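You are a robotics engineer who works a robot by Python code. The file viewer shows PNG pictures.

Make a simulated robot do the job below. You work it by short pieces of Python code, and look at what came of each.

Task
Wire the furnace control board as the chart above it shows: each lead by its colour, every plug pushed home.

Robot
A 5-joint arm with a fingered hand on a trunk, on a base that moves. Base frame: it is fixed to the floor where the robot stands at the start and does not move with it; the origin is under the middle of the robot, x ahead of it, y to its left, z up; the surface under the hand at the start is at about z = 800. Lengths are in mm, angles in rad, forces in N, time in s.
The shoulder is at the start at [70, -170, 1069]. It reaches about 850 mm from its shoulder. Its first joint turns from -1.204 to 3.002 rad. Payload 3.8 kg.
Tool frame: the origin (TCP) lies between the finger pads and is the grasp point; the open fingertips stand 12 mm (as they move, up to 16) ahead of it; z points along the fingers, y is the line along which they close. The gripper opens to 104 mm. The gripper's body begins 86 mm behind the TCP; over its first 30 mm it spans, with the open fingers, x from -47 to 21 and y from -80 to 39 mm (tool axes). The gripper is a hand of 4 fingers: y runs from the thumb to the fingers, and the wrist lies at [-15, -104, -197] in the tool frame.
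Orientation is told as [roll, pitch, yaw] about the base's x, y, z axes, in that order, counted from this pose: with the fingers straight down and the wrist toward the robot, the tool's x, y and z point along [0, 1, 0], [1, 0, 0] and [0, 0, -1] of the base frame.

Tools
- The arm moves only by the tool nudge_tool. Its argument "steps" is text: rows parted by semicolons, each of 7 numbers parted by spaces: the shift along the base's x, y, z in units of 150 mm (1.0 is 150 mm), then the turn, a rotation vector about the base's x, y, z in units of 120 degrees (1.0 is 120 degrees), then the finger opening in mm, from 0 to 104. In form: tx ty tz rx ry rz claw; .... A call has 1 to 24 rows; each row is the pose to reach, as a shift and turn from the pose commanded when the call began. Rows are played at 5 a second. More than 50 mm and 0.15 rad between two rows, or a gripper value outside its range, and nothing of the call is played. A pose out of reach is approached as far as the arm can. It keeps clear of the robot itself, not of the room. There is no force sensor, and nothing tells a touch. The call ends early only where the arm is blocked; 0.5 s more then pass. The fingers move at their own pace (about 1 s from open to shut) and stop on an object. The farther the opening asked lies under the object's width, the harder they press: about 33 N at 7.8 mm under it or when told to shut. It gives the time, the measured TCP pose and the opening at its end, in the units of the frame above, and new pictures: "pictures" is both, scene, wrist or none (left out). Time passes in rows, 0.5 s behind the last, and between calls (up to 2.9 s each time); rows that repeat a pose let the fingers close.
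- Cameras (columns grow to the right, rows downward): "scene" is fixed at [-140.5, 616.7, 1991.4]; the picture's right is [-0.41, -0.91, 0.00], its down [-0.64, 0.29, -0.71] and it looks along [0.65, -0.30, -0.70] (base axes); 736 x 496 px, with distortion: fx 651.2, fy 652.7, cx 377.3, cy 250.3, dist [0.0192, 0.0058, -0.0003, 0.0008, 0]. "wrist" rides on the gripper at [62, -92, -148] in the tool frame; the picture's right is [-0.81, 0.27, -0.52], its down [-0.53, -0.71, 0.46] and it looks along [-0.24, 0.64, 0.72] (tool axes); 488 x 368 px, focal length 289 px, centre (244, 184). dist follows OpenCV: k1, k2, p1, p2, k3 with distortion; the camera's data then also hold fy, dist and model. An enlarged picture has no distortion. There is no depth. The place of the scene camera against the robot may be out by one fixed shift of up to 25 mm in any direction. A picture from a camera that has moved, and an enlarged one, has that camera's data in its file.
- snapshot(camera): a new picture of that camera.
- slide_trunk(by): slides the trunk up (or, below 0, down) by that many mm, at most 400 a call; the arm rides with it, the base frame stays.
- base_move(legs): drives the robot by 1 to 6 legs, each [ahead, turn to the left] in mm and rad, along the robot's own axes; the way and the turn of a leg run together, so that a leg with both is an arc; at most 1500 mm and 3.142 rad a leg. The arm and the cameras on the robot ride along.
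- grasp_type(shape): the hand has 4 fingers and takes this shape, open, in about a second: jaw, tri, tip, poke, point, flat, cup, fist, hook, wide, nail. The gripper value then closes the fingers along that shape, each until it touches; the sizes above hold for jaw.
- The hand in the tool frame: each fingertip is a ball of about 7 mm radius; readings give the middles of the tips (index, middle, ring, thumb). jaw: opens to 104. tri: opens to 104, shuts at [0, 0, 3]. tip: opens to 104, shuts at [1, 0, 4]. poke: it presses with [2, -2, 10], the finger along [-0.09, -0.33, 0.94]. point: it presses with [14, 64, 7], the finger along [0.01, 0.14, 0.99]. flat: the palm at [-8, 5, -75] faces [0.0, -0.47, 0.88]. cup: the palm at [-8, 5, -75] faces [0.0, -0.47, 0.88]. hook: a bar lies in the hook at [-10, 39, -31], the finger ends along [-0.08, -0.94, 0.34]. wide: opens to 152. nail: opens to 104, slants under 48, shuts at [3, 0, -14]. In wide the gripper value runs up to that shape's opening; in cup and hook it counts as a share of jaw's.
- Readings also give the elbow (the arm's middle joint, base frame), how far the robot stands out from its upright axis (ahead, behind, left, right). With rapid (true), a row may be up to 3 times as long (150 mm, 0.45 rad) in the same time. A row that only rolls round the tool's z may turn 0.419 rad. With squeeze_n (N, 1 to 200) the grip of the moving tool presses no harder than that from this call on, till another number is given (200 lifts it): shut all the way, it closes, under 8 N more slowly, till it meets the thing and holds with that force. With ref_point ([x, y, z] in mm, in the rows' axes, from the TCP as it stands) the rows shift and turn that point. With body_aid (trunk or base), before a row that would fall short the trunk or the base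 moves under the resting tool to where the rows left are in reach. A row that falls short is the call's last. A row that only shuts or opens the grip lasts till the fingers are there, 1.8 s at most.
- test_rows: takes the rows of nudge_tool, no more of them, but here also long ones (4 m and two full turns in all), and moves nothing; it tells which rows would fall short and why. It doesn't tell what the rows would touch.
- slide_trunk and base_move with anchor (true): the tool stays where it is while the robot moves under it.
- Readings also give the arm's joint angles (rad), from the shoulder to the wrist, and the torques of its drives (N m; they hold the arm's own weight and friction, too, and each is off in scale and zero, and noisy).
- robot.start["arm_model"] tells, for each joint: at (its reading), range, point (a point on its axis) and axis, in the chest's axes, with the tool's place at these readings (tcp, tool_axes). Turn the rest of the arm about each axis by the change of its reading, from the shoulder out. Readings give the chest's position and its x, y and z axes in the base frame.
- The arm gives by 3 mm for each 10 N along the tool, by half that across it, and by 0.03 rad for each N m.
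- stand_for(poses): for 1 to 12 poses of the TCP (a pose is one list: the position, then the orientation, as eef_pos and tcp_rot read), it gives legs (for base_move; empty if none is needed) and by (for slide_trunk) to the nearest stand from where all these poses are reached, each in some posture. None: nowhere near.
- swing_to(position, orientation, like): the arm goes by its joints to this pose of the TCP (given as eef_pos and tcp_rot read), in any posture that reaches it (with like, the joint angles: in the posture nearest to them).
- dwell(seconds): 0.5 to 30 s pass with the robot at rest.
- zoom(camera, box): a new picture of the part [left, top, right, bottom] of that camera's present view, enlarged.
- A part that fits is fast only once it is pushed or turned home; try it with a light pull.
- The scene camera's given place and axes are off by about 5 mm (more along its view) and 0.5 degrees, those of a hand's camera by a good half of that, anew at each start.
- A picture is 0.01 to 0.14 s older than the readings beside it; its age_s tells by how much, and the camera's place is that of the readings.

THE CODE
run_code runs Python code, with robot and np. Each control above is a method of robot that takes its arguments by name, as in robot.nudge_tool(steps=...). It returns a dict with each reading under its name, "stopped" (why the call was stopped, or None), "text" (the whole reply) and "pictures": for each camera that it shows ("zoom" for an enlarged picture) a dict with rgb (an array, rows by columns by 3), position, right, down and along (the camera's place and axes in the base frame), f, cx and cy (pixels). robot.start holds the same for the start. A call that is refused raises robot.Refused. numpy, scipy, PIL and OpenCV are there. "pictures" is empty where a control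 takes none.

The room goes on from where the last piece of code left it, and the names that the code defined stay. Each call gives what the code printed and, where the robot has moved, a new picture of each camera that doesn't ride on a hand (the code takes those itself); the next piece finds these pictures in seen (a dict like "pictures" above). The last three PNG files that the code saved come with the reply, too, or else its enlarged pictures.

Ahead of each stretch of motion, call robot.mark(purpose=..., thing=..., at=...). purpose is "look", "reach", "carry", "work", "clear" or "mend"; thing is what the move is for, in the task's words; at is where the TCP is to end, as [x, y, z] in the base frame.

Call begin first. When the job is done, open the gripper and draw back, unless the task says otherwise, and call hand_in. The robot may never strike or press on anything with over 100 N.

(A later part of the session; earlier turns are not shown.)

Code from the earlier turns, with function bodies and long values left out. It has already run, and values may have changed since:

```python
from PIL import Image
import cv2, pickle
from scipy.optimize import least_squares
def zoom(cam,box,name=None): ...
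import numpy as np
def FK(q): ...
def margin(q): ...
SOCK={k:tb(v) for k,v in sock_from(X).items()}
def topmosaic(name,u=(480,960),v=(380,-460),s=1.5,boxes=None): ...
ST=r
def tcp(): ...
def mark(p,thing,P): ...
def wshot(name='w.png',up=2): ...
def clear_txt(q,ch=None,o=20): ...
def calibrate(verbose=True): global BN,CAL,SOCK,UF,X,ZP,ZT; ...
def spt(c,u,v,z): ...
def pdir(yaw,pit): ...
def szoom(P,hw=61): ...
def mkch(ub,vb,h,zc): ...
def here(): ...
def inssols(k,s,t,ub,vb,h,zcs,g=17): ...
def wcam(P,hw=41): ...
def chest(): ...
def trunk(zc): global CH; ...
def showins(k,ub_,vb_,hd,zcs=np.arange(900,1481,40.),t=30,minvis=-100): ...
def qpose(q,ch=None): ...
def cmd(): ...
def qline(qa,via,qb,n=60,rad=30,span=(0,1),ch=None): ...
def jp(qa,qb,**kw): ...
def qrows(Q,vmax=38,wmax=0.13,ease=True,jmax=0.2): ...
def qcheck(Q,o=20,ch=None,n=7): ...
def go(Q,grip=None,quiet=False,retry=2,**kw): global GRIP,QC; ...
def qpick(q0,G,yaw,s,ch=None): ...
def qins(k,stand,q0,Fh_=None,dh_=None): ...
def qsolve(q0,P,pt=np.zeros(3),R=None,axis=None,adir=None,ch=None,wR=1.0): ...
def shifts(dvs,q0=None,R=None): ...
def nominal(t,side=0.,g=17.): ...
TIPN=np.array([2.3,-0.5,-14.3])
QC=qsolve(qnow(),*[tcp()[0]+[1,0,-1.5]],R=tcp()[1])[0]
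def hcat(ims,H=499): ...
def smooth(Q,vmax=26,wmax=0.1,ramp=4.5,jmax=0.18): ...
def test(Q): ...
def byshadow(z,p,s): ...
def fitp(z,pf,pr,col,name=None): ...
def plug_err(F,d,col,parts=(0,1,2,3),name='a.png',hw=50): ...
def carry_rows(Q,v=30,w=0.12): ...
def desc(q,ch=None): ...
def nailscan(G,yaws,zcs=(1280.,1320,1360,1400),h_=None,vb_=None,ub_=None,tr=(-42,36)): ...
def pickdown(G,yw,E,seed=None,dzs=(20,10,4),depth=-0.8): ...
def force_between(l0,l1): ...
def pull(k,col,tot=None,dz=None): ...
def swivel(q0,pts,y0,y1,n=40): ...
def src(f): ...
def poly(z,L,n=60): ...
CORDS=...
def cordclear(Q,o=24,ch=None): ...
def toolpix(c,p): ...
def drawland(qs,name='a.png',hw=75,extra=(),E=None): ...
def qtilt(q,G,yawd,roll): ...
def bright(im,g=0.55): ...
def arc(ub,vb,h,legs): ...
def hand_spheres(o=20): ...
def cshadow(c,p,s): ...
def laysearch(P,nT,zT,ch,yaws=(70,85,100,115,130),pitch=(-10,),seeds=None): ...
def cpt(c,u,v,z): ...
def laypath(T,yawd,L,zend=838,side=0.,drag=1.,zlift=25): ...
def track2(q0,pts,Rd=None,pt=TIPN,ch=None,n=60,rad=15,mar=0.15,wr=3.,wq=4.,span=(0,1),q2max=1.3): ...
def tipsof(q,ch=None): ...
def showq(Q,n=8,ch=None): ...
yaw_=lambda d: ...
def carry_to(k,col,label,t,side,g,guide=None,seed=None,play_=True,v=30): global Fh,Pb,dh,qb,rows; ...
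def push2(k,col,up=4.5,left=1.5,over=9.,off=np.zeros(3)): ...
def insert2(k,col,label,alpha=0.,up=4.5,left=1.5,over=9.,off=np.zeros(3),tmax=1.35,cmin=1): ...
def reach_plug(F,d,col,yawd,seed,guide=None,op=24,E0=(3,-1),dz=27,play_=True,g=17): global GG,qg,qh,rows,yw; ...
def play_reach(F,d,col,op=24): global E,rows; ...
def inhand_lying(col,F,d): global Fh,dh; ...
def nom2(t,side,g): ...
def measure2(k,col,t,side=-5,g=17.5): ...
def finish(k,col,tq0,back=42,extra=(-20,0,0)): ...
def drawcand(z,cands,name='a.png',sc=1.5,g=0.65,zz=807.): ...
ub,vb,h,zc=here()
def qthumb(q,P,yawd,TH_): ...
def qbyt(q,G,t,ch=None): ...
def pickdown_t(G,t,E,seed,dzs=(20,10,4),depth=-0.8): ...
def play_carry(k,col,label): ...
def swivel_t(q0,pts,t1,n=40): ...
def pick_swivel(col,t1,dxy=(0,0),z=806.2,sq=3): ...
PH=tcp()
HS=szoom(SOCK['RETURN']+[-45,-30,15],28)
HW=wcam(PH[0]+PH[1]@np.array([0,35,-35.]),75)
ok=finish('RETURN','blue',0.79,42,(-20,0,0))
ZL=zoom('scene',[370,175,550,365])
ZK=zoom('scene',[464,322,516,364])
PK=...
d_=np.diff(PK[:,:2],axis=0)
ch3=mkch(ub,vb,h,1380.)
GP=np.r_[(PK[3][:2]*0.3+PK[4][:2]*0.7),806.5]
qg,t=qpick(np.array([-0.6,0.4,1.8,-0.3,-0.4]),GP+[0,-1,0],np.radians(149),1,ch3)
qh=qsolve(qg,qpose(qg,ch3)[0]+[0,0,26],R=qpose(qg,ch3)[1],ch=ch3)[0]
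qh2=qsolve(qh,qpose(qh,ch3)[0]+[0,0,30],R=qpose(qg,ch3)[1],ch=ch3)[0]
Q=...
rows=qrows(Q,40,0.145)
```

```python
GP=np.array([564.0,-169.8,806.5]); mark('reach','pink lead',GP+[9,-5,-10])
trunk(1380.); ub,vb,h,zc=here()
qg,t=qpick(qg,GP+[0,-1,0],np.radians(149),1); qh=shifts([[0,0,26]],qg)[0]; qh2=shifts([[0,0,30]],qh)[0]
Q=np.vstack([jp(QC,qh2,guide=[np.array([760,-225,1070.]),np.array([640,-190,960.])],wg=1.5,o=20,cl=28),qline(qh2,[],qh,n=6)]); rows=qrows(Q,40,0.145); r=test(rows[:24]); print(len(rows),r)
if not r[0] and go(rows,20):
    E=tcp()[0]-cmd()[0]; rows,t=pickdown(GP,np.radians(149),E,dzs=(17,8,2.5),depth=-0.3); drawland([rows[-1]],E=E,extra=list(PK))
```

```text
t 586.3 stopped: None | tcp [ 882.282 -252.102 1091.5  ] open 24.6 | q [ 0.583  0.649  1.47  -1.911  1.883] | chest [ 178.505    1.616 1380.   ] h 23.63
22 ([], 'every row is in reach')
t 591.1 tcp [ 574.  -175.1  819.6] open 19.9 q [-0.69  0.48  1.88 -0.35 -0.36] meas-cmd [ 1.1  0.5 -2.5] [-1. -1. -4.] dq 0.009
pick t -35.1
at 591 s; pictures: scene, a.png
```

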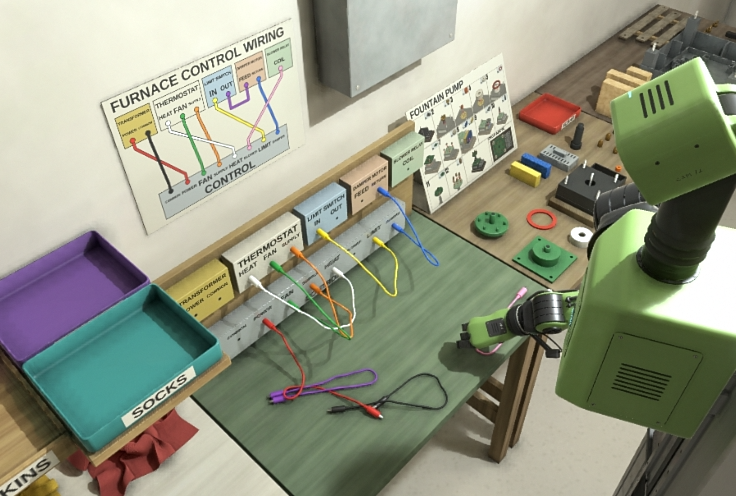

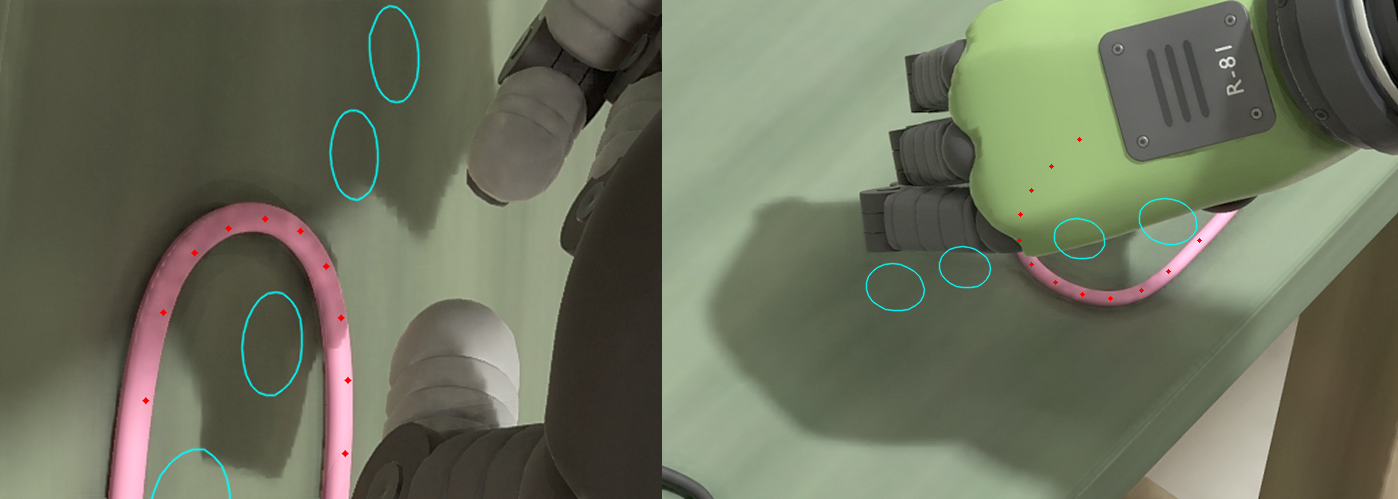

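```python
rows,t=pickdown(GP+[-0.5,0.3,0],np.radians(149),E,dzs=(16,7,2.5),depth=1.8)
go(rows,20,quiet=True); go([QC]*3,0,squeeze_n=6); print(np.round(ST['fingertips'],1)[[0,3]],(tcp()[0]+tcp()[1]@TIPN).round(1))
mark('carry','pink lead',np.array([595,-345,835.]))
go(shifts([[0,0,6],[0,-1,15],[1,-2,27],[3,-4,42]]),0,squeeze_n=7)
Pm,Rm=tcp(); c=wcam(Pm+Rm@TIPN,70); cs=szoom(Pm-[0,60,20],70)
Image.fromarray(hcat([bright(c['rgb'],0.7),bright(cs['rgb'],0.7)])).save('a.png')
```

```text
pick t -34.9
t 594.2 tcp [ 570.1 -174.5  799.4] open 0.0 q [-0.66  0.43  1.8  -0.28 -0.41] meas-cmd [-1.2  0.2  1.5] [ 3. -0.  1.] dq 0.008
[[  5.7   3.8 -12.5]
 [  3.2  -8.4 -13.3]] [ 561.2 -169.8  809.8]
t 595.5 tcp [ 571.8 -178.9  840.8] open 0.0 q [-0.74  0.56  1.96 -0.39 -0.28] meas-cmd [-2.6 -0.1  0.9] [4. 1. 2.] dq 0.009
at 596 s; pictures: scene, a.png
```

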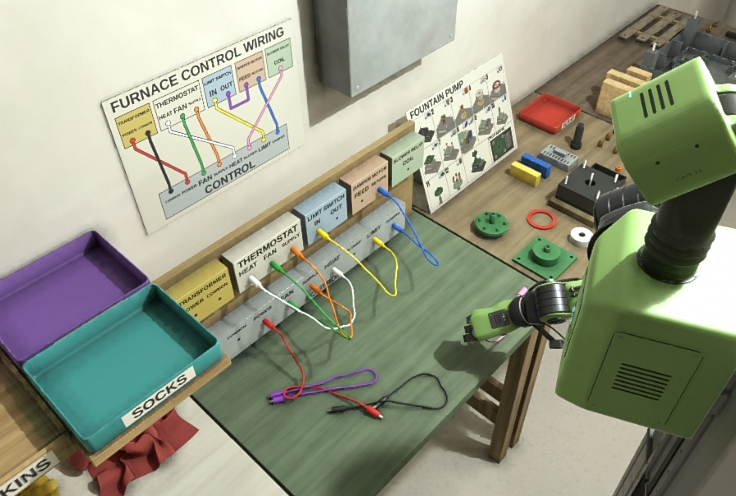

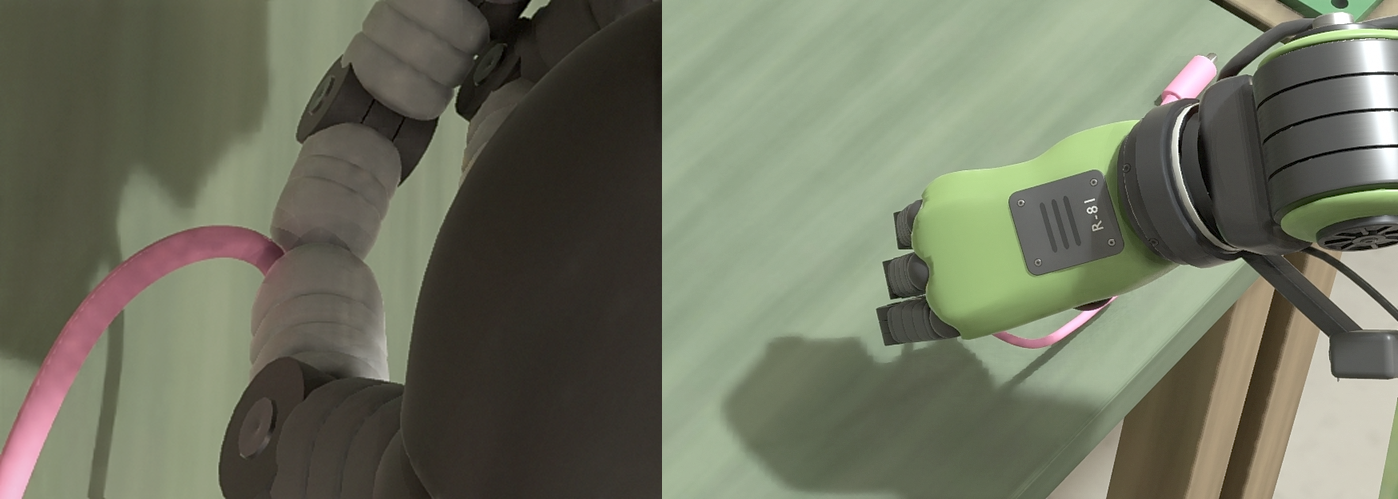

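```python
pts=[tipsof(QC)]+[np.array(p,float) for p in [(620,-185,950),(676,-160,1025),(694,-135,1060),(696,-128,1085)]]
Q=track2(QC,pts,rad=30,wr=3.,mar=0.2); showq(Q,6); print(margin(Q).min(),cordclear(Q[::4],0)); rows=smooth(Q,22,0.1,ramp=4.5); r=test(rows); print(len(rows),r)
if not r[0]:
    go(rows,0,squeeze_n=8)
    ZH=szoom(np.array([690,-150,900.]),105); Image.fromarray(bright(ZH['rgb'],0.7)).save('a.png'); w=wshot('b.png')
```

```text
[ 566. -174.  851.] xaz 150 t -34 ytilt -0 q [-0.73  0.56  1.95 -0.39 -0.28]
   [ 591. -179.  896.] xaz 152 t -34 ytilt -1 q [-0.74  0.74  2.08 -0.5  -0.12]
   [ 619. -183.  946.] xaz 152 t -34 ytilt -2 q [-0.74  0.97  2.2  -0.65  0.11]
   [ 651. -171.  992.] xaz 150 t -36 ytilt -0 q [-0.69  1.13  2.26 -0.72  0.28]
   [ 681. -152. 1036.] xaz 148 t -37 ytilt 4 q [-0.64  1.27  2.3  -0.72  0.43]
   [ 696. -128. 1085.] xaz 144 t -40 ytilt 8 q [-0.54  1.31  2.38 -0.81  0.46]
0.12955999329057422 {'white': (226, 8), 'orange': (205, 13), 'green': (228, 9), 'yellow': (157, 6), 'blue': (148, 7)}
18 ([], 'every row is in reach')
t 599.4 tcp [ 706.3 -131.9 1075.4] open 0.0 q [-0.55  1.31  2.38 -0.8   0.47] meas-cmd [-0.6 -0.3  0. ] [-0.  4.  3.] dq 0.004
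at 600 s; pictures: scene, a.png, b.png
```

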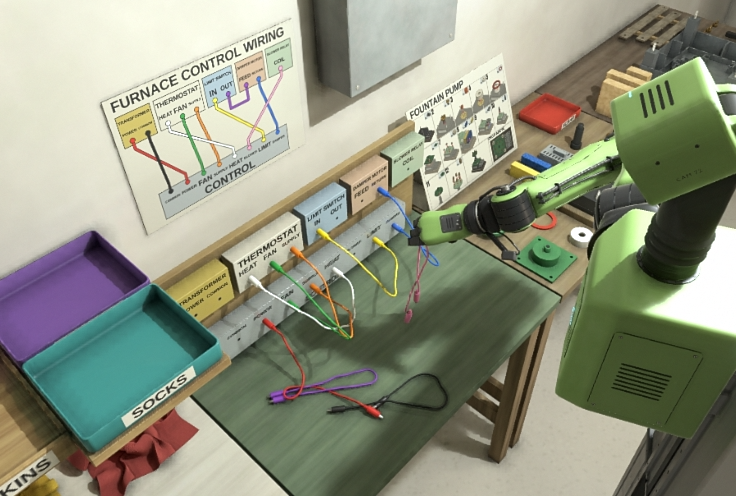

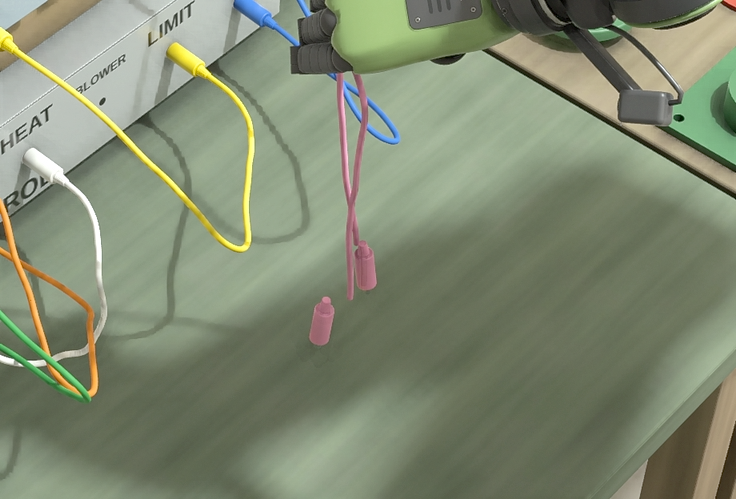

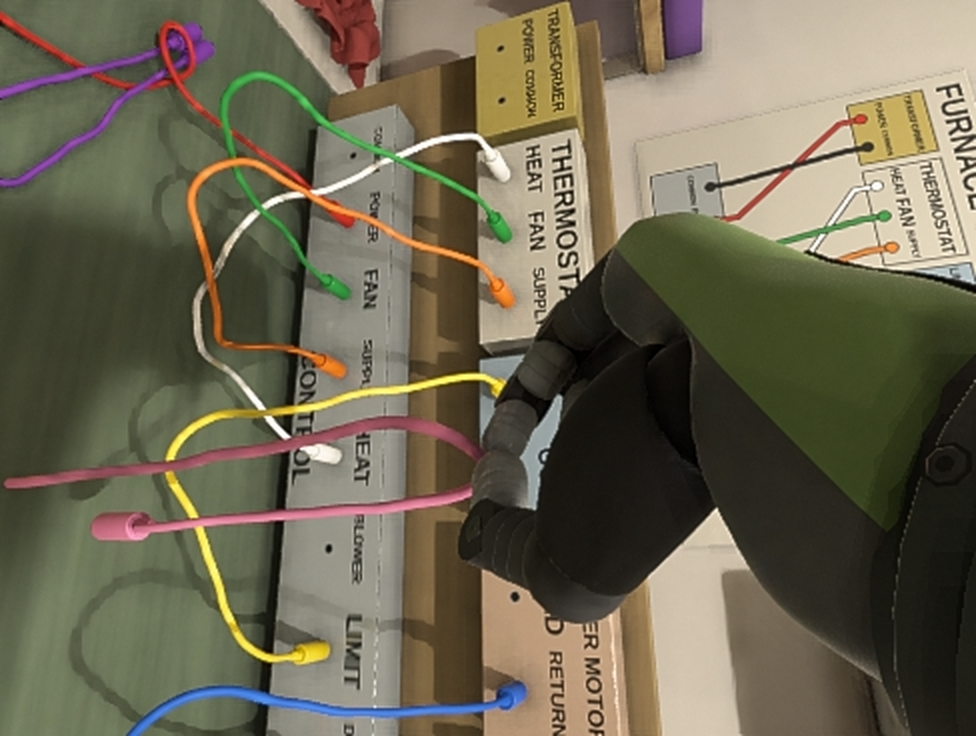

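```python
ims=[]; ZS=[]
for i in range(6):
    c=szoom(np.array([690,-150,900.]),105); ZS.append(c); ims.append(bright(c['rgb'],0.7)[150:400,250:450])
Image.fromarray(np.hstack(ims)).save('a.png'); w=wshot('b.png'); print((tcp()[0]+tcp()[1]@TIPN).round(0))
```

```text
[ 696. -128. 1085.]
at 604 s; pictures: a.png, b.png
```

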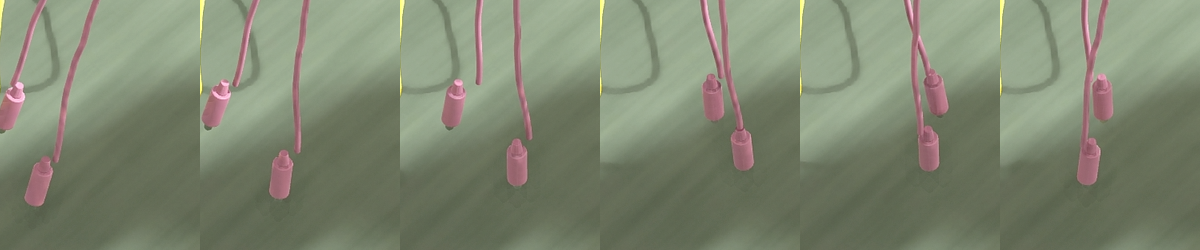

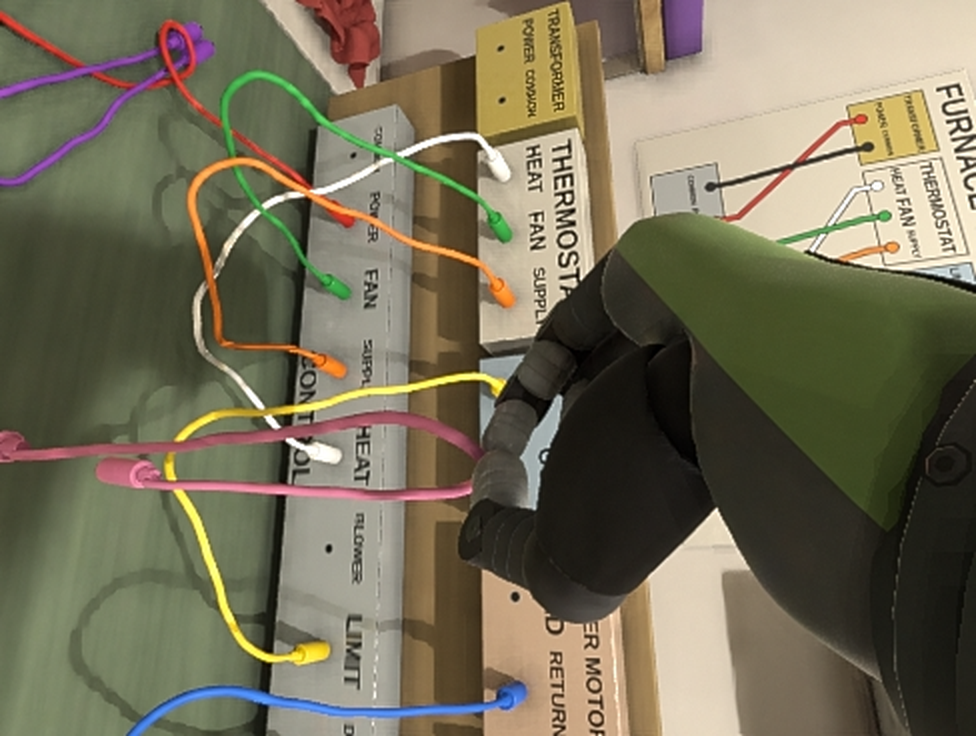

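```python
Bp=cpt(ZS[0],335,337,843); Ap=cpt(ZS[0],318,275,865); tips=tcp()[0]+tcp()[1]@TIPN; print((Bp-tips).round(0),(Ap-tips).round(0))
dl=pdir(np.radians(63),0); nr=np.array([dl[1],-dl[0],0])
oB=(Bp-tips)*[1,1,0]; oA=(Ap-tips)*[1,1,0]
TB=np.array([662,-118,0.]); TA=TB+nr*64-dl*22; print('TA',TA.round(0))
M=(TA+TB)/2
pts=[tipsof(QC),TB-oB+dl*3+[0,0,1066],TB-oB+[0,0,1050],TA-oA+[0,0,1028]]+[M-dl*x+[0,0,z_] for x,z_ in [(48,1014),(82,997),(130,963),(172,924),(203,885),(228,840)]]
print(np.round(pts))
qe,te=qpick(np.array([-0.9,1.1,1.4,0.3,0.3]),pts[-1],np.radians(150),1); print(desc(qe),margin(qe))
Q=track2(QC,pts,Rd=qpose(qe)[1],n=80,mar=0.15); showq(Q,9); print(margin(Q).min(),cordclear(Q[::4],0)); qcheck(Q,o=5)
```

```text
[  -8.   10. -242.] [  23.   -7. -220.]
TA [ 709. -167.    0.]
[[ 696. -128. 1085.]
 [ 671. -126. 1066.]
 [ 670. -128. 1050.]
 [ 686. -159. 1028.]
 [ 664. -185. 1014.]
 [ 648. -215.  997.]
 [ 626. -258.  963.]
 [ 607. -296.  924.]
 [ 593. -323.  885.]
 [ 582. -345.  840.]]
[ 589. -349.  828.] xaz 150 t -23 ytilt -0 q [-0.89  1.03  1.53  0.16  0.3 ] 0.26035809985932545
   [ 697. -128. 1085.] xaz 144 t -40 ytilt 8 q [-0.54  1.3   2.38 -0.81  0.46]
   [ 671. -129. 1054.] xaz 148 t -35 ytilt 7 q [-0.63  1.3   2.37 -0.73  0.47]
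   [ 681. -164. 1026.] xaz 146 t -37 ytilt 3 q [-0.64  1.25  2.28 -0.74  0.42]
   [ 657. -199. 1006.] xaz 147 t -37 ytilt -5 q [-0.73  1.3   2.3  -0.89  0.47]
   [ 638. -235.  981.] xaz 148 t -36 ytilt -11 q [-0.8   1.3   2.26 -0.94  0.48]
   [ 621. -269.  952.] xaz 149 t -35 ytilt -16 q [-0.88  1.3   2.19 -0.89  0.49]
   [ 606. -299.  919.] xaz 150 t -31 ytilt -18 q [-0.95  1.3   2.07 -0.74  0.51]
   [ 593. -325.  881.] xaz 151 t -24 ytilt -14 q [-1.    1.28  1.86 -0.36  0.52]
   [ 582. -345.  840.] xaz 149 t -23 ytilt -2 q [-0.9   1.04  1.57  0.07  0.32]
0.11516126545099681 {'white': (230, 5), 'orange': (208, 0), 'green': (228, 3), 'yellow': (164, 5), 'blue': (125, 12)}
margins [0.15 1.22 0.12 1.07 2.47] clear {'table': (31, 0), 'parts': (72, 4)} path [(707, -131, 1075), (686, -144, 1030), (671, -194, 1002), (645, -243, 971), (622, -286, 932), (602, -322, 885), (588, -349, 827)]
at 604 s; pictures: none, as the robot has not moved
```

```python
rows=smooth(Q,18,0.1,ramp=2); r=test(rows[:24]); print(len(rows),r)
if not r[0]:
    go(rows,0,squeeze_n=8)
    im=topmosaic('top.png',u=(480,960),v=(150,-440),s=2.0); w=wshot('b.png')
```

```text
24 ([], 'every row is in reach')
t 612.3 tcp [ 588.8 -350.9  826.7] open 0.0 q [-0.9   1.04  1.56  0.08  0.32] meas-cmd [ 0.3 -1.4 -1. ] [ 2. -1.  2.] dq 0.01
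at 612 s; pictures: scene, top.png, b.png
```

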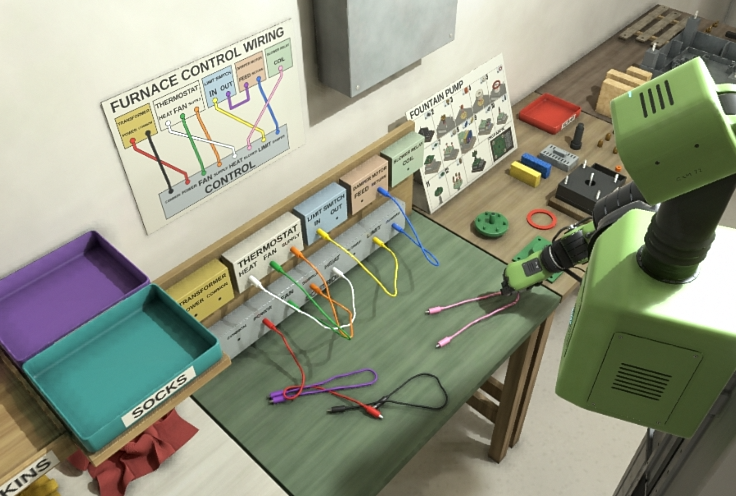

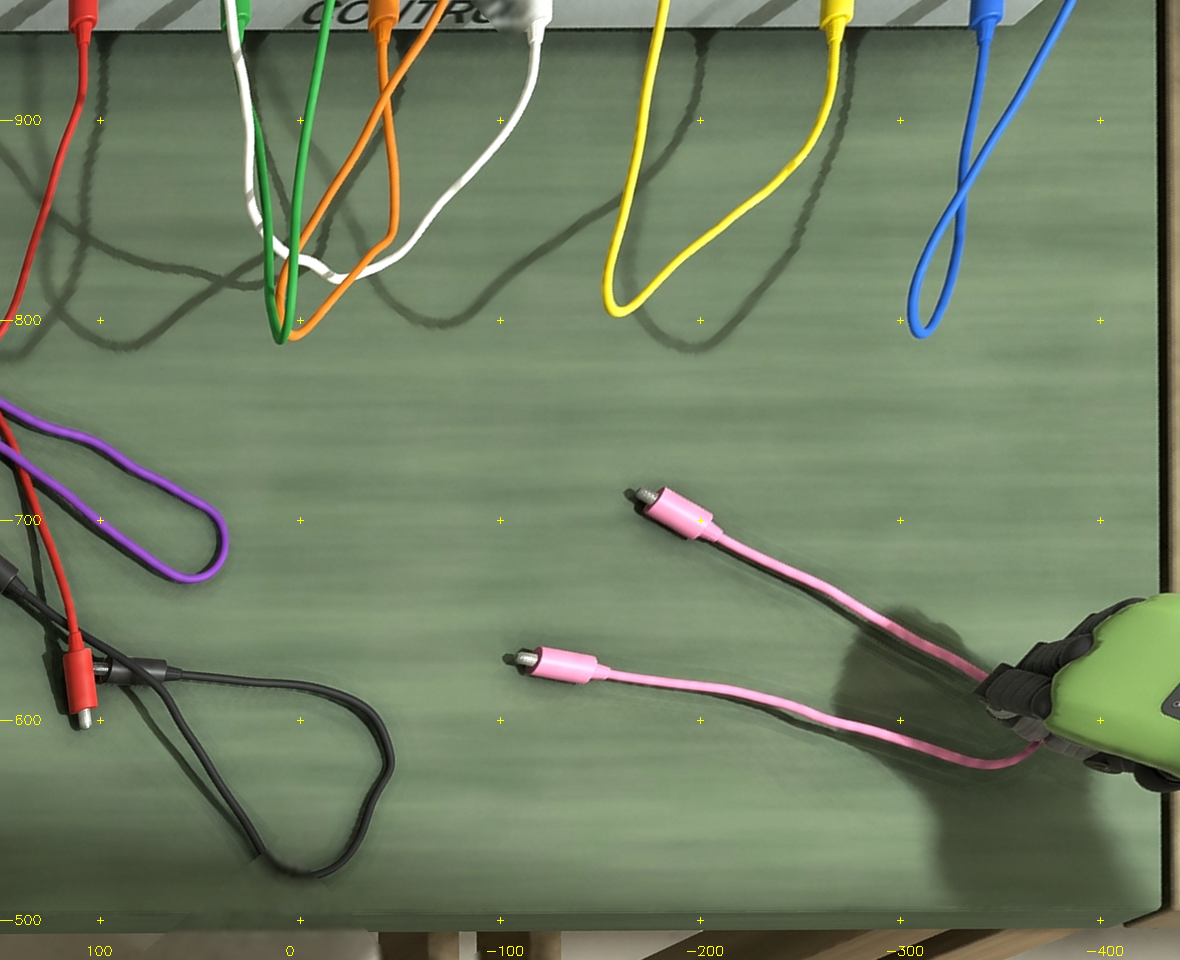

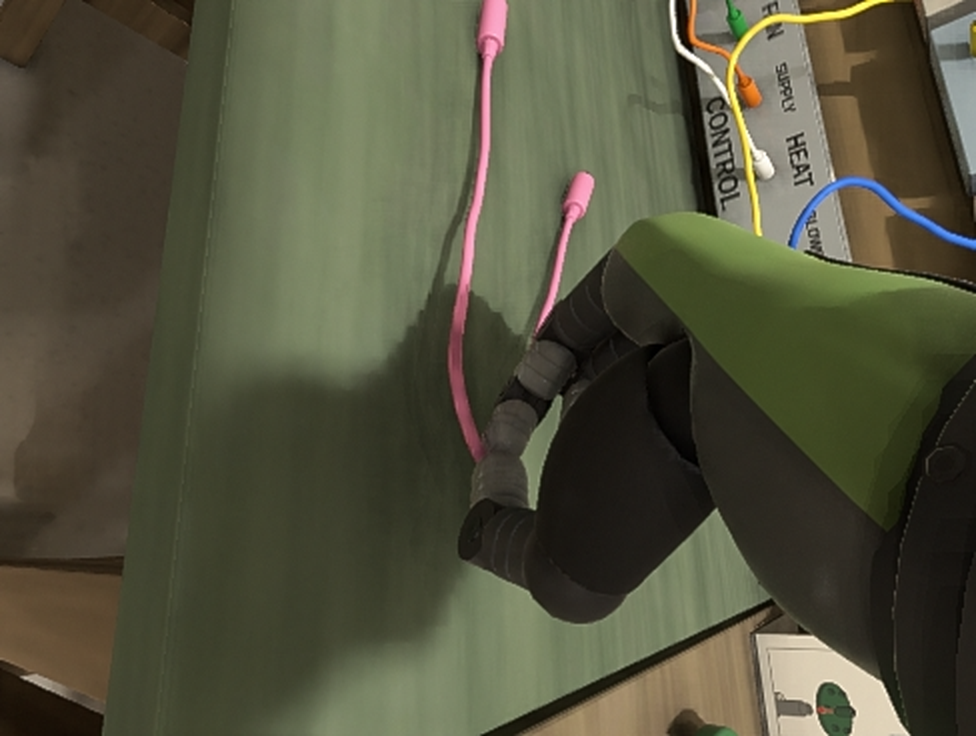

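```python
def setdown(col,dz=13,away=(8,22,52)):
    rows=shifts([[0,0,-dz/2],[0,0,-dz]]); qr=rows[-1]; up=list(track2(qr,[tipsof(qr),tipsof(qr)+np.array([0,0,12.]),tipsof(qr)+np.array(away,float)],n=4,wr=2.,rad=5)[1:])
    r=test(rows+up); print(r,margin(np.array(rows+up)).min())
    if r[0]: return
    mark('clear',f'{col} lead',qpose(up[-1])[0]); go(rows+[qr,qr]+up,[0,0]+[24]*5)
setdown('pink',14,(14,18,52))
ZY=zoom('scene',[418,282,528,356]); Image.fromarray(bright(ZY['rgb'],0.8)).save('a.png')
```

```text
([], 'every row is in reach') 0.14972451818328714
t 614.8 tcp [ 598.9 -330.2  863.6] open 23.1 q [-1.    1.27  1.62  0.22  0.4 ] meas-cmd [-3.2 -0.7 -1.3] [8. 4. 3.] dq 0.014
at 615 s; pictures: scene, a.png
```

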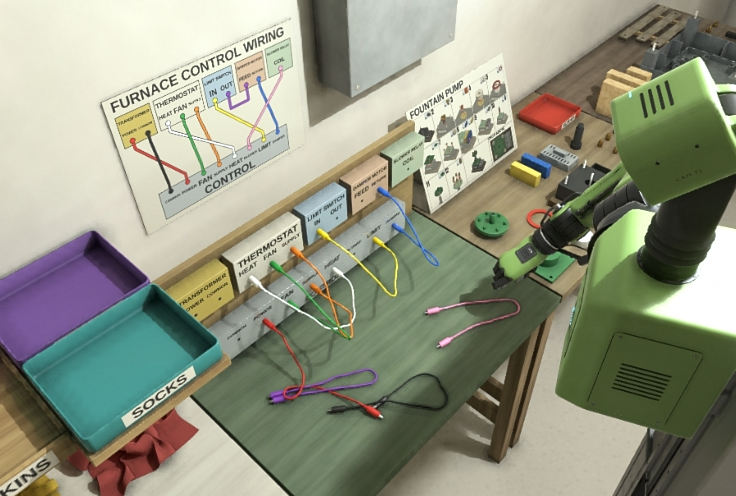

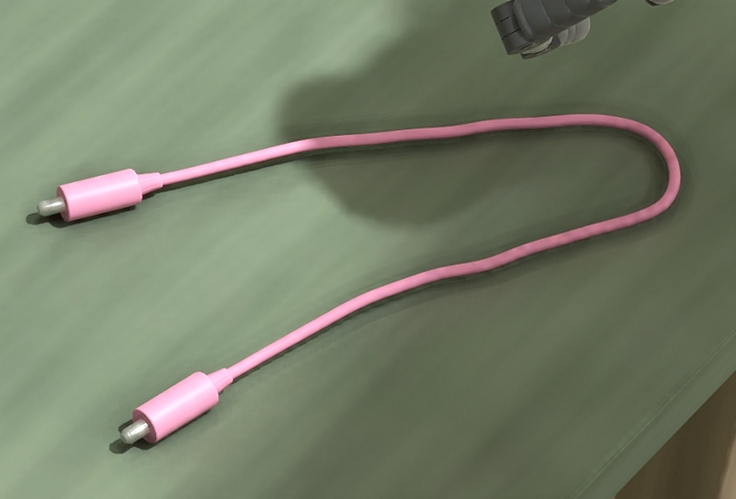

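```python
FA_,dA_,_=fitp(ZY,(62,203),(139,186),'pink','a.png'); GG=FA_-17.5*dA_; GG[2]=806.
qg,y=qbyt(np.array([-0.3,0.5,1.5,-0.5,1.5]),GG+[1,-2,0],36); print(y,desc(qg),margin(qg),cordclear(qg))
qh=shifts([[0,0,27]],qg)[0]; qh2=shifts([[-8,-8,22]],qh)[0]
Q=np.vstack([jp(QC,qh2,o=24,cl=28),qline(qh2,[],qh,n=6)]); qcheck(Q,o=24); print(cordclear(Q[::2])); rows=qrows(Q,32,0.135); print(len(rows),test(rows[:24]))
```

```text
F [ 711.797 -172.562  807.634] yaw,pitch [60.6  0. ] [] sd [0.17 0.14 0.17] [0.6 0.6] n [36] rms 0.75
59.298952267005305 [ 708. -184.  793.] xaz 59 t 36 ytilt -0 q [-0.32  0.52  1.42 -0.3   1.54] 0.6911170071650534 {'white': (182, 0), 'orange': (207, 0), 'green': (243, 0), 'yellow': (84, 0), 'blue': (42, 0)}
margins [0.15 0.74 0.87 1.58 1.32] clear {'table': (25, 0)} path [(602, -329, 864), (617, -306, 862), (635, -282, 858), (651, -258, 853), (669, -234, 849), (686, -211, 845), (707, -184, 820)]
{'white': (180, 82), 'orange': (202, 82), 'green': (238, 82), 'yellow': (77, 82), 'blue': (13, 77)}
17 ([], 'every row is in reach')
at 615 s; pictures: scene, a.png
```

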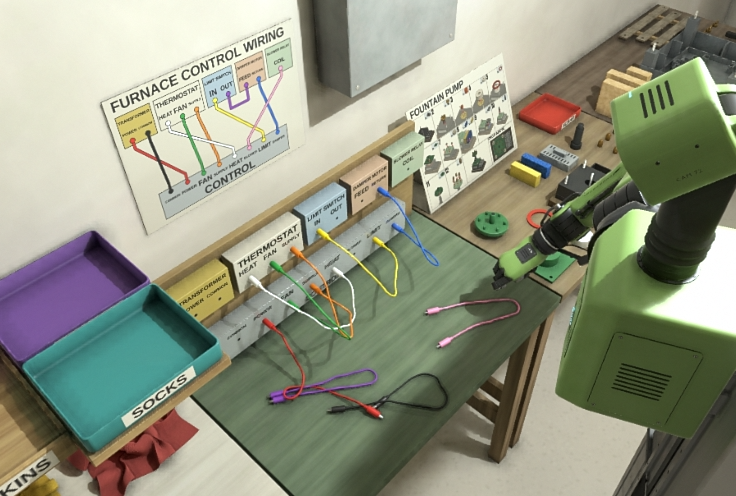

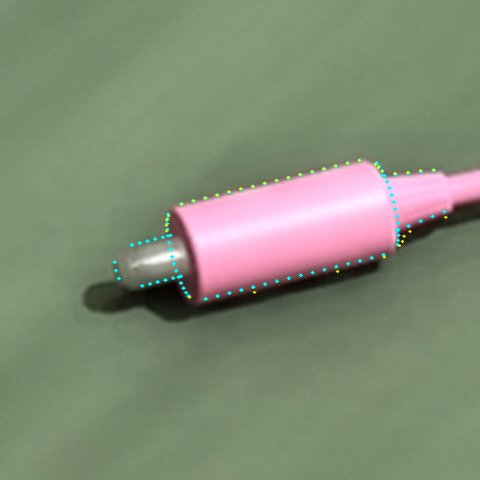

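```python
qh2=shifts([[-24,-6,16]],qh)[0]
Q=np.vstack([jp(QC,qh2,o=24,cl=28),qline(qh2,[],qh,n=6)]); print(cordclear(Q[::2])); rows=qrows(Q,32,0.135); r=test(rows[:24]); print(len(rows),r)
mark('reach','pink plug',qpose(qg)[0])
if not r[0] and go(rows,24):
    E=plug_err(FA_,dA_,'pink',name='b.png'); rows=pickdown_t(GG,36,E,qg,depth=-0.8-min(0,E[2])); drawland([rows[-1]],E=E)
```

```text
{'white': (181, 82), 'orange': (204, 82), 'green': (239, 82), 'yellow': (79, 82), 'blue': (24, 82)}
17 ([], 'every row is in reach')
t 618.6 tcp [ 706.7 -183.8  820.9] open 23.1 q [-0.38  0.57  1.55 -0.38  1.6 ] meas-cmd [-1.2  0.6  0.8] [3. 2. 2.] dq 0.006
F [ 710.962 -172.957  807.641] yaw,pitch [61.1 -0. ] [] sd [0.13 0.08 0.17] [0.4 0.6] n [27] rms 0.89
reading error [ 0.7  0.5 -0. ] true-cmd [-0.5  1.1  0.8]
yaw 59.4
at 619 s; pictures: scene, b.png, a.png
```

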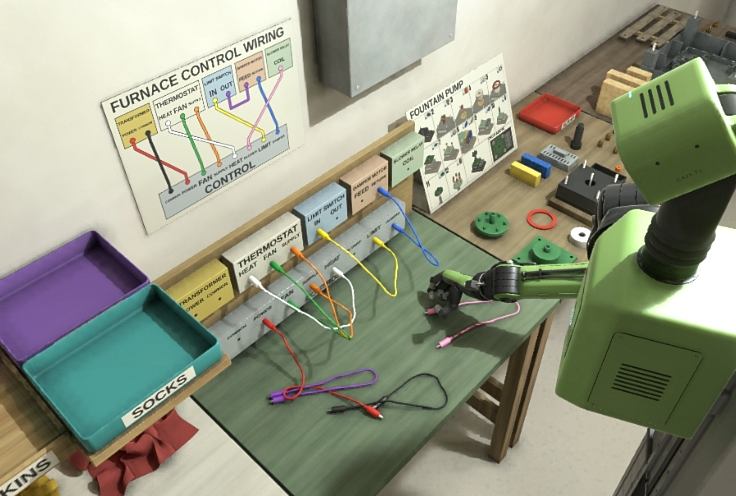

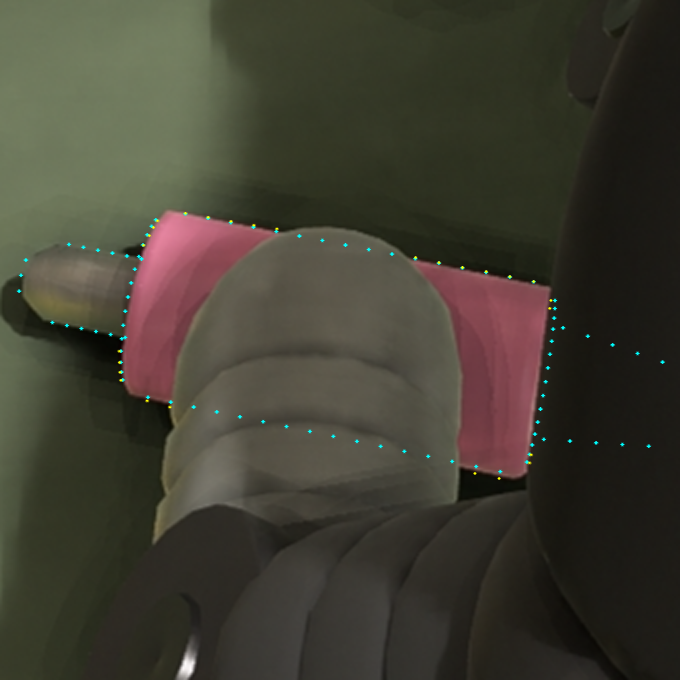

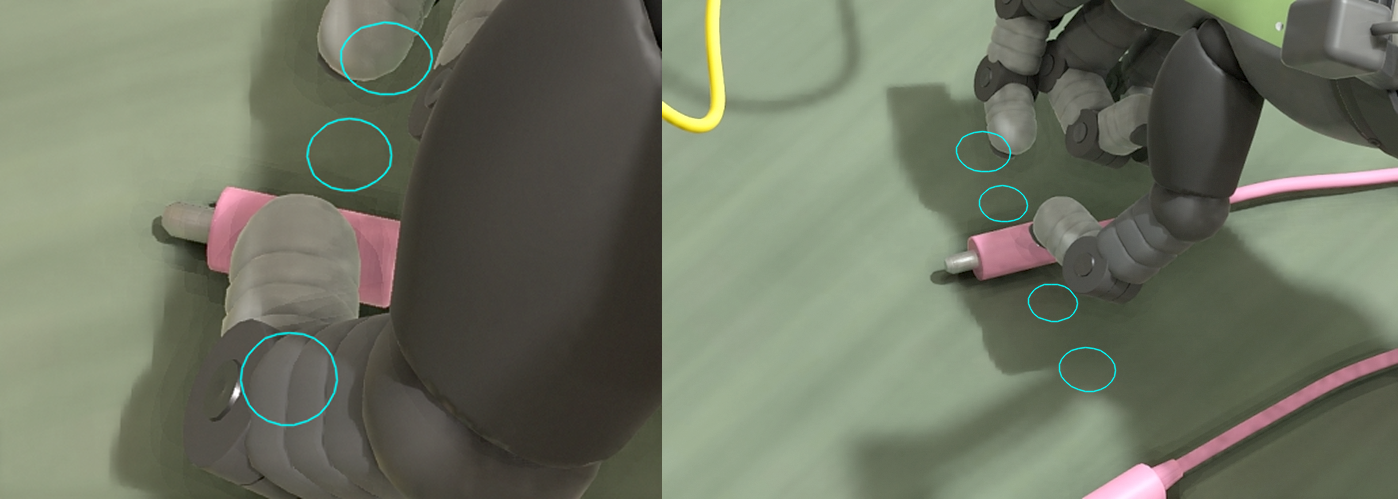

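```python
go(rows,23,quiet=True); go([QC]*3,0,squeeze_n=5)
P=tcp()[0]+tcp()[1]@TIPN; res_=inhand_lying('pink',np.r_[(P+17.5*dA_)[:2],807.6],dA_)
def hand_spheres(o=20):
    return np.array([[2,o/2+7,-14,7.5],[2,-o/2-7,-14,7.5],[4,o/2+28,-24,9],[5,o/2+38,-42,10],[1,-o/2-32,-26,10],[3,-45,-80,20],[-15,25,-48,11],[-35,20,-52,11],[-9,3,-36,9],
                     [-12,10,-95,30],[-12,-45,-130,38],[-15,-104,-197,50],[65,-99,-156,19],[1,-o/2-32,-50,12]],float)
def hand_full(o):
    H=hand_spheres(o); return np.r_[H,[[3,o/2+27,-15,8.5],[2,-o/2-33,-16,8.5],[-11,38,-44,9.5],[-28,36,-50,9.5],[-27,10,-42,9],[4,o/2+28,-66,11],[-13,32,-68,11],[-30,30,-72,11],[-30,10,-95,22],[5,10,-95,22]]]
def cc2(q,o=13,ch=None,plug=None):
    P,R=qpose(q,ch); H=hand_full(o); pts=P+H[:,:3]@R.T; r=H[:,3]
    if plug is not None: pts=np.r_[pts,[P+R@(plug[0]+plug[1]*s) for s in (6,-6,-22,-36)]]; r=np.r_[r,3,7,7,4]
    return {k:(np.linalg.norm(pts[:,None]-C[None],axis=2)-r[:,None]).min(1)-2.2 for k,C in CORDS.items()}
def cordopt(Q,want=14,o=13,plug=None,K=4,keys=None,w=1.0):
    """bend a joint path (ends fixed) away from the plugged cords"""
    n=36; s=np.r_[0,np.cumsum(np.linalg.norm(np.diff(FK(Q)[0],axis=0),axis=1)+60*np.abs(np.diff(Q,axis=0)).max(1))]; x=np.linspace(0,1,n); Q0=np.array([np.interp(x*s[-1],s,Q[:,i]) for i in range(5)]).T
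    Bs=np.sin(np.pi*np.outer(x,np.arange(1,K+1))); keys=keys or list(CORDS); CC=np.vstack([CORDS[k] for k in keys]); c,Rc=chest(); H=hand_full(o)
    if plug is not None: H=np.r_[H,[np.r_[plug[0]+plug[1]*s_,r_] for s_,r_ in ((6,3),(-6,7),(-22,7),(-36,4))]]
    P0,R0,_,_=FK(Q0)
    def dist(Qn):
        P,R,_,_=FK(Qn); pts=(P[:,None]+np.einsum('nij,kj->nki',R,H[:,:3]))@Rc.T+c
        from scipy.spatial import cKDTree
        return cKDTree(CC).query(pts)[0]-H[:,3]-2.2,P,R
    def f(a):
        Qn=Q0+Bs@a.reshape(K,5); d,P,R=dist(Qn)
        return np.r_[w*np.maximum(want-d,0).ravel(),0.06*(P-P0).ravel(),6*(R-R0).ravel(),30*np.maximum(0.12-margin(Qn),0)]
    a=least_squares(f,np.zeros(K*5),max_nfev=60,x_scale=0.05).x; Qn=Q0+Bs@a.reshape(K,5); d=dist(Qn)[0].min(1); print('clearance before',dist(Q0)[0].min(1).round(0).astype(int)[::3],'after',d.round(0).astype(int)[::3]); return Qn
Fh,dh=nominal(29,-7,17.5); S=inssols('cBLOWER',1,29,ub,vb,h,np.array([zc])); S=S[S[:,2]==0]; qb=qins('cBLOWER',22,S[S[:,3].argmax()][4:]); Pb=qpose(qb)[0]
q1=shifts([[0,0,22]])[0]; q2=shifts([-BN*8+[0,0,3]],qb)[0]
Qm=jp(q1,q2,guide=[np.array([745,-170,885.]),np.array([810,-160,895.]),np.array([862,-152,876.])],wg=4,o=13,cl=20)
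Qm=cordopt(Qm,plug=(Fh,dh),keys=['yellow','blue','white']); Q=np.vstack([qline(QC,[],q1,n=10),Qm,qline(q2,[],qb,n=5)]); qcheck(Q,o=13); showq(Qm,7)
for s_ in (22,10,0): print(s_,{k:(v.min().round(0),int(v.argmin())) for k,v in cc2(qins('cBLOWER',s_,qb)).items() if v.min()<40})
```

```text
t 621.4 tcp [ 708.5 -182.1  796. ] open 6.8 q [-0.33  0.52  1.43 -0.31  1.53] meas-cmd [1.1 1.4 3.7] [-5. -3.  6.] dq 0.013
F [ 713.1  -173.26  807.78] yaw,pitch [59.9  0.5] scene off [-0.52 -0.08] sd [0.11 0.05 0.15] [0.3 0.5] n [42, 34] rms 1.01
in tool [14.9 -0.5 -3.7]
t,side,grip (np.float64(35.3), np.float64(-0.2), np.float64(-16.4))
clearance before [29 20 11  5  1  2  1  1  0  0  8  1] after [29 26 19 14 15 18 16 14 14 16 17 20]
margins [0.79 0.55 0.77 0.55 0.79] clear {'table': (-2, 1), 'strip': (30, 1), 'dev': (22, 12), 'back': (64, 12)} path [(707, -183, 792), (707, -183, 811), (722, -169, 846), (769, -149, 888), (822, -146, 895), (873, -143, 901), (900, -150, 853)]
   [ 704. -189.  827.] xaz 59 t 36 ytilt -0 q [-0.36  0.56  1.52 -0.37  1.58]
   [ 714. -178.  853.] xaz 49 t 38 ytilt -4 q [-0.35  0.57  1.64 -0.55  1.72]
   [ 745. -164.  889.] xaz 36 t 35 ytilt -8 q [-0.23  0.54  1.74 -0.91  1.8 ]
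   [ 776. -152.  903.] xaz 20 t 35 ytilt -14 q [-0.09  0.49  1.7  -1.08  1.93]
   [ 818. -152.  908.] xaz 3 t 32 ytilt -19 q [ 0.1   0.44  1.55 -1.23  2.06]
   [ 858. -148.  922.] xaz -9 t 22 ytilt -22 q [ 0.37  0.4   1.32 -1.46  2.08]
   [ 888. -156.  869.] xaz -20 t 22 ytilt -27 q [ 0.5   0.37  0.93 -1.2   2.21]
22 {'white': (np.float64(35.0), 15), 'yellow': (np.float64(1.0), 17), 'blue': (np.float64(34.0), 9)}
10 {'white': (np.float64(35.0), 15), 'yellow': (np.float64(4.0), 3), 'blue': (np.float64(40.0), 10)}
0 {'white': (np.float64(36.0), 15), 'yellow': (np.float64(5.0), 3)}
at 621 s; pictures: scene, a.png
```

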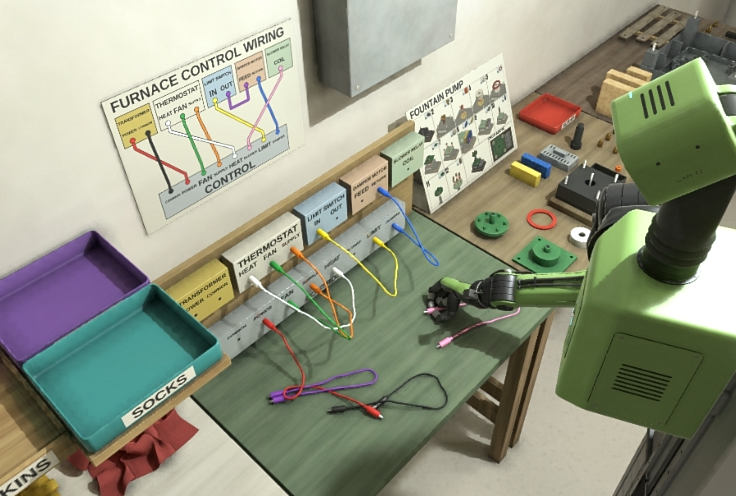

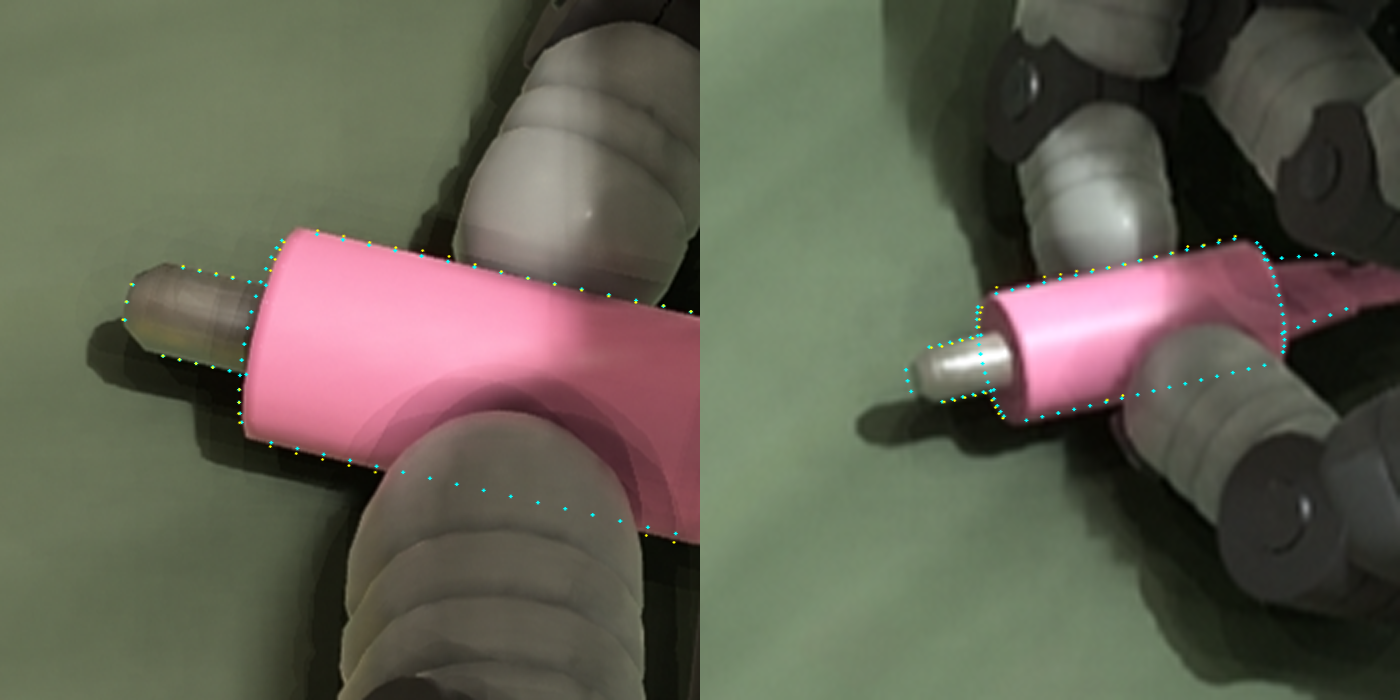

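```python
rows=carry_rows(Q,24); r=test([QC]+rows[:23]); print(len(rows),r)
mark('carry','pink plug to CONTROL BLOWER',Pb)
if not r[0] and go([QC]+rows,0,squeeze_n=12): r=measure2('cBLOWER','pink',29,-6,17)
```

```text
17 ([], 'every row is in reach')
t 625.5 tcp [ 900.5 -151.   852.6] open 5.0 q [ 0.53  0.37  0.85 -1.16  2.2 ] meas-cmd [-0.1 -0.  -0.9] [ 2. -2.  0.] dq 0.006
cBLOWER off mm [ 1.58 -1.68] score 0.7 dist 175
pose fix [1.15 1.86 0.13] [-0.2  0.1  0.6] rms 0.78 ['cBLOWER']
F [ 913.58 -154.52  865.1 ] yaw,pitch [-2.  -2.3] scene off [-0.38  1.46] sd [0.05 0.04 0.31] [0.1 0.5] n [48, 20] rms 0.6
in hand [16.81 -2.42 -6.09] t 30.0 side -3.8 grip at -15.6 axis-tips [ 0.1  1.1 -0. ]
pin tip - socket [-13.35  -0.97   0.01]  front face - socket [-22.24  -0.66   0.37]
at 626 s; pictures: scene, s.png, a.png
```

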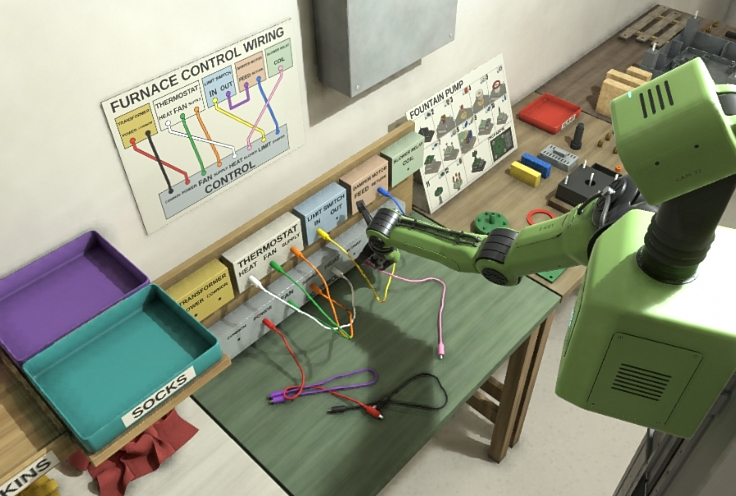

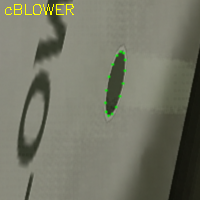

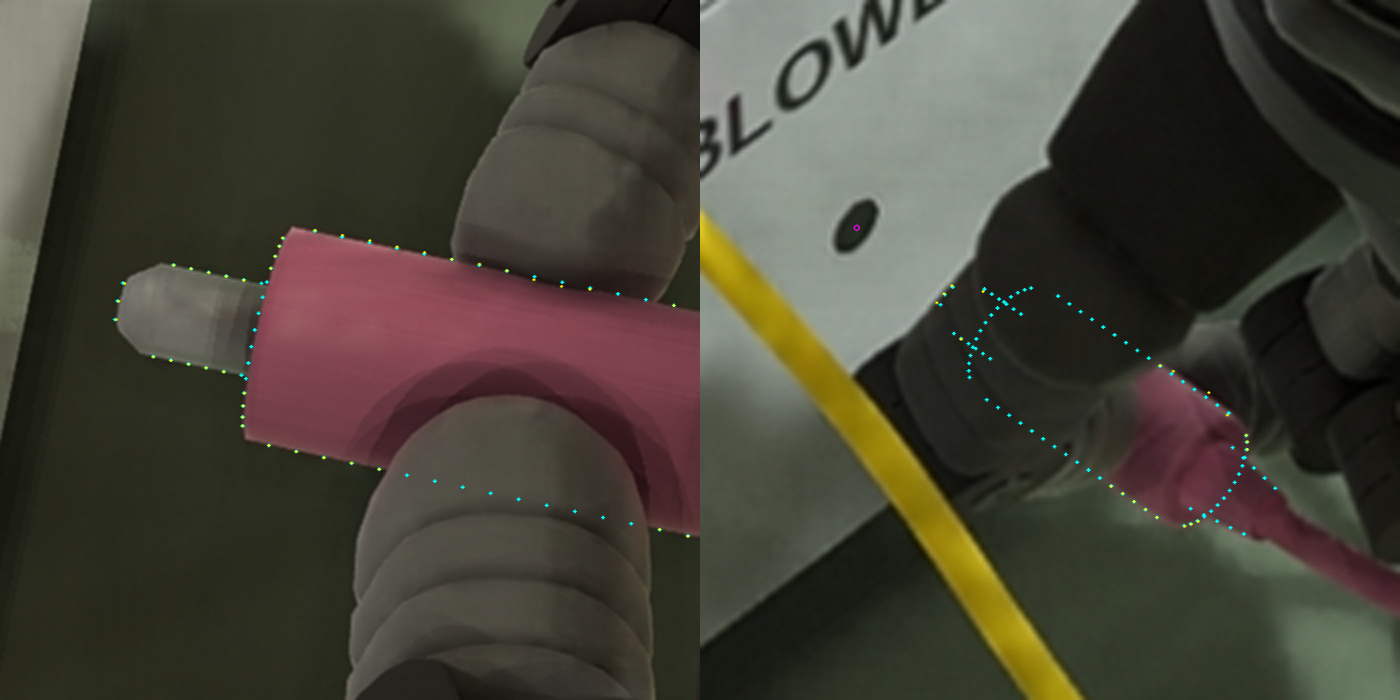

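```python
import inspect
r=insert2('cBLOWER','pink','CONTROL BLOWER',alpha=0.3,up=4.5,left=1.5); print(r)
```

```text
alpha 0.3 {'table': (47, 2), 'strip': (8, 1), 'dev': (5, 12), 'back': (47, 12), 'wall': (70, 12)} {'white': (41, 0), 'orange': (109, 0), 'green': (168, 0), 'yellow': (5, 0), 'blue': (39, 0)} margin 0.3
t 627.2 tcp [ 916.8 -151.3  851.9] open 5.2 q [ 0.59  0.37  0.74 -1.06  2.17] meas-cmd [-1.7 -0.7 -0.8] [ 0. -5. -4.] dq 0.013
torque at start 0.72
t 629.0 tcp [ 924.6 -149.8  852.6] open 2.9 q [ 0.65  0.37  0.63 -1.02  2.15] meas-cmd [-7.4 -0.8 -4.5] [-2.  4. -3.] dq 0.034
torque 2.87
cBLOWER front face - socket [-0.12  0.    0.01] n 24
-0.11601591145328044
at 629 s; pictures: scene, c.png, b.png, a.png
```

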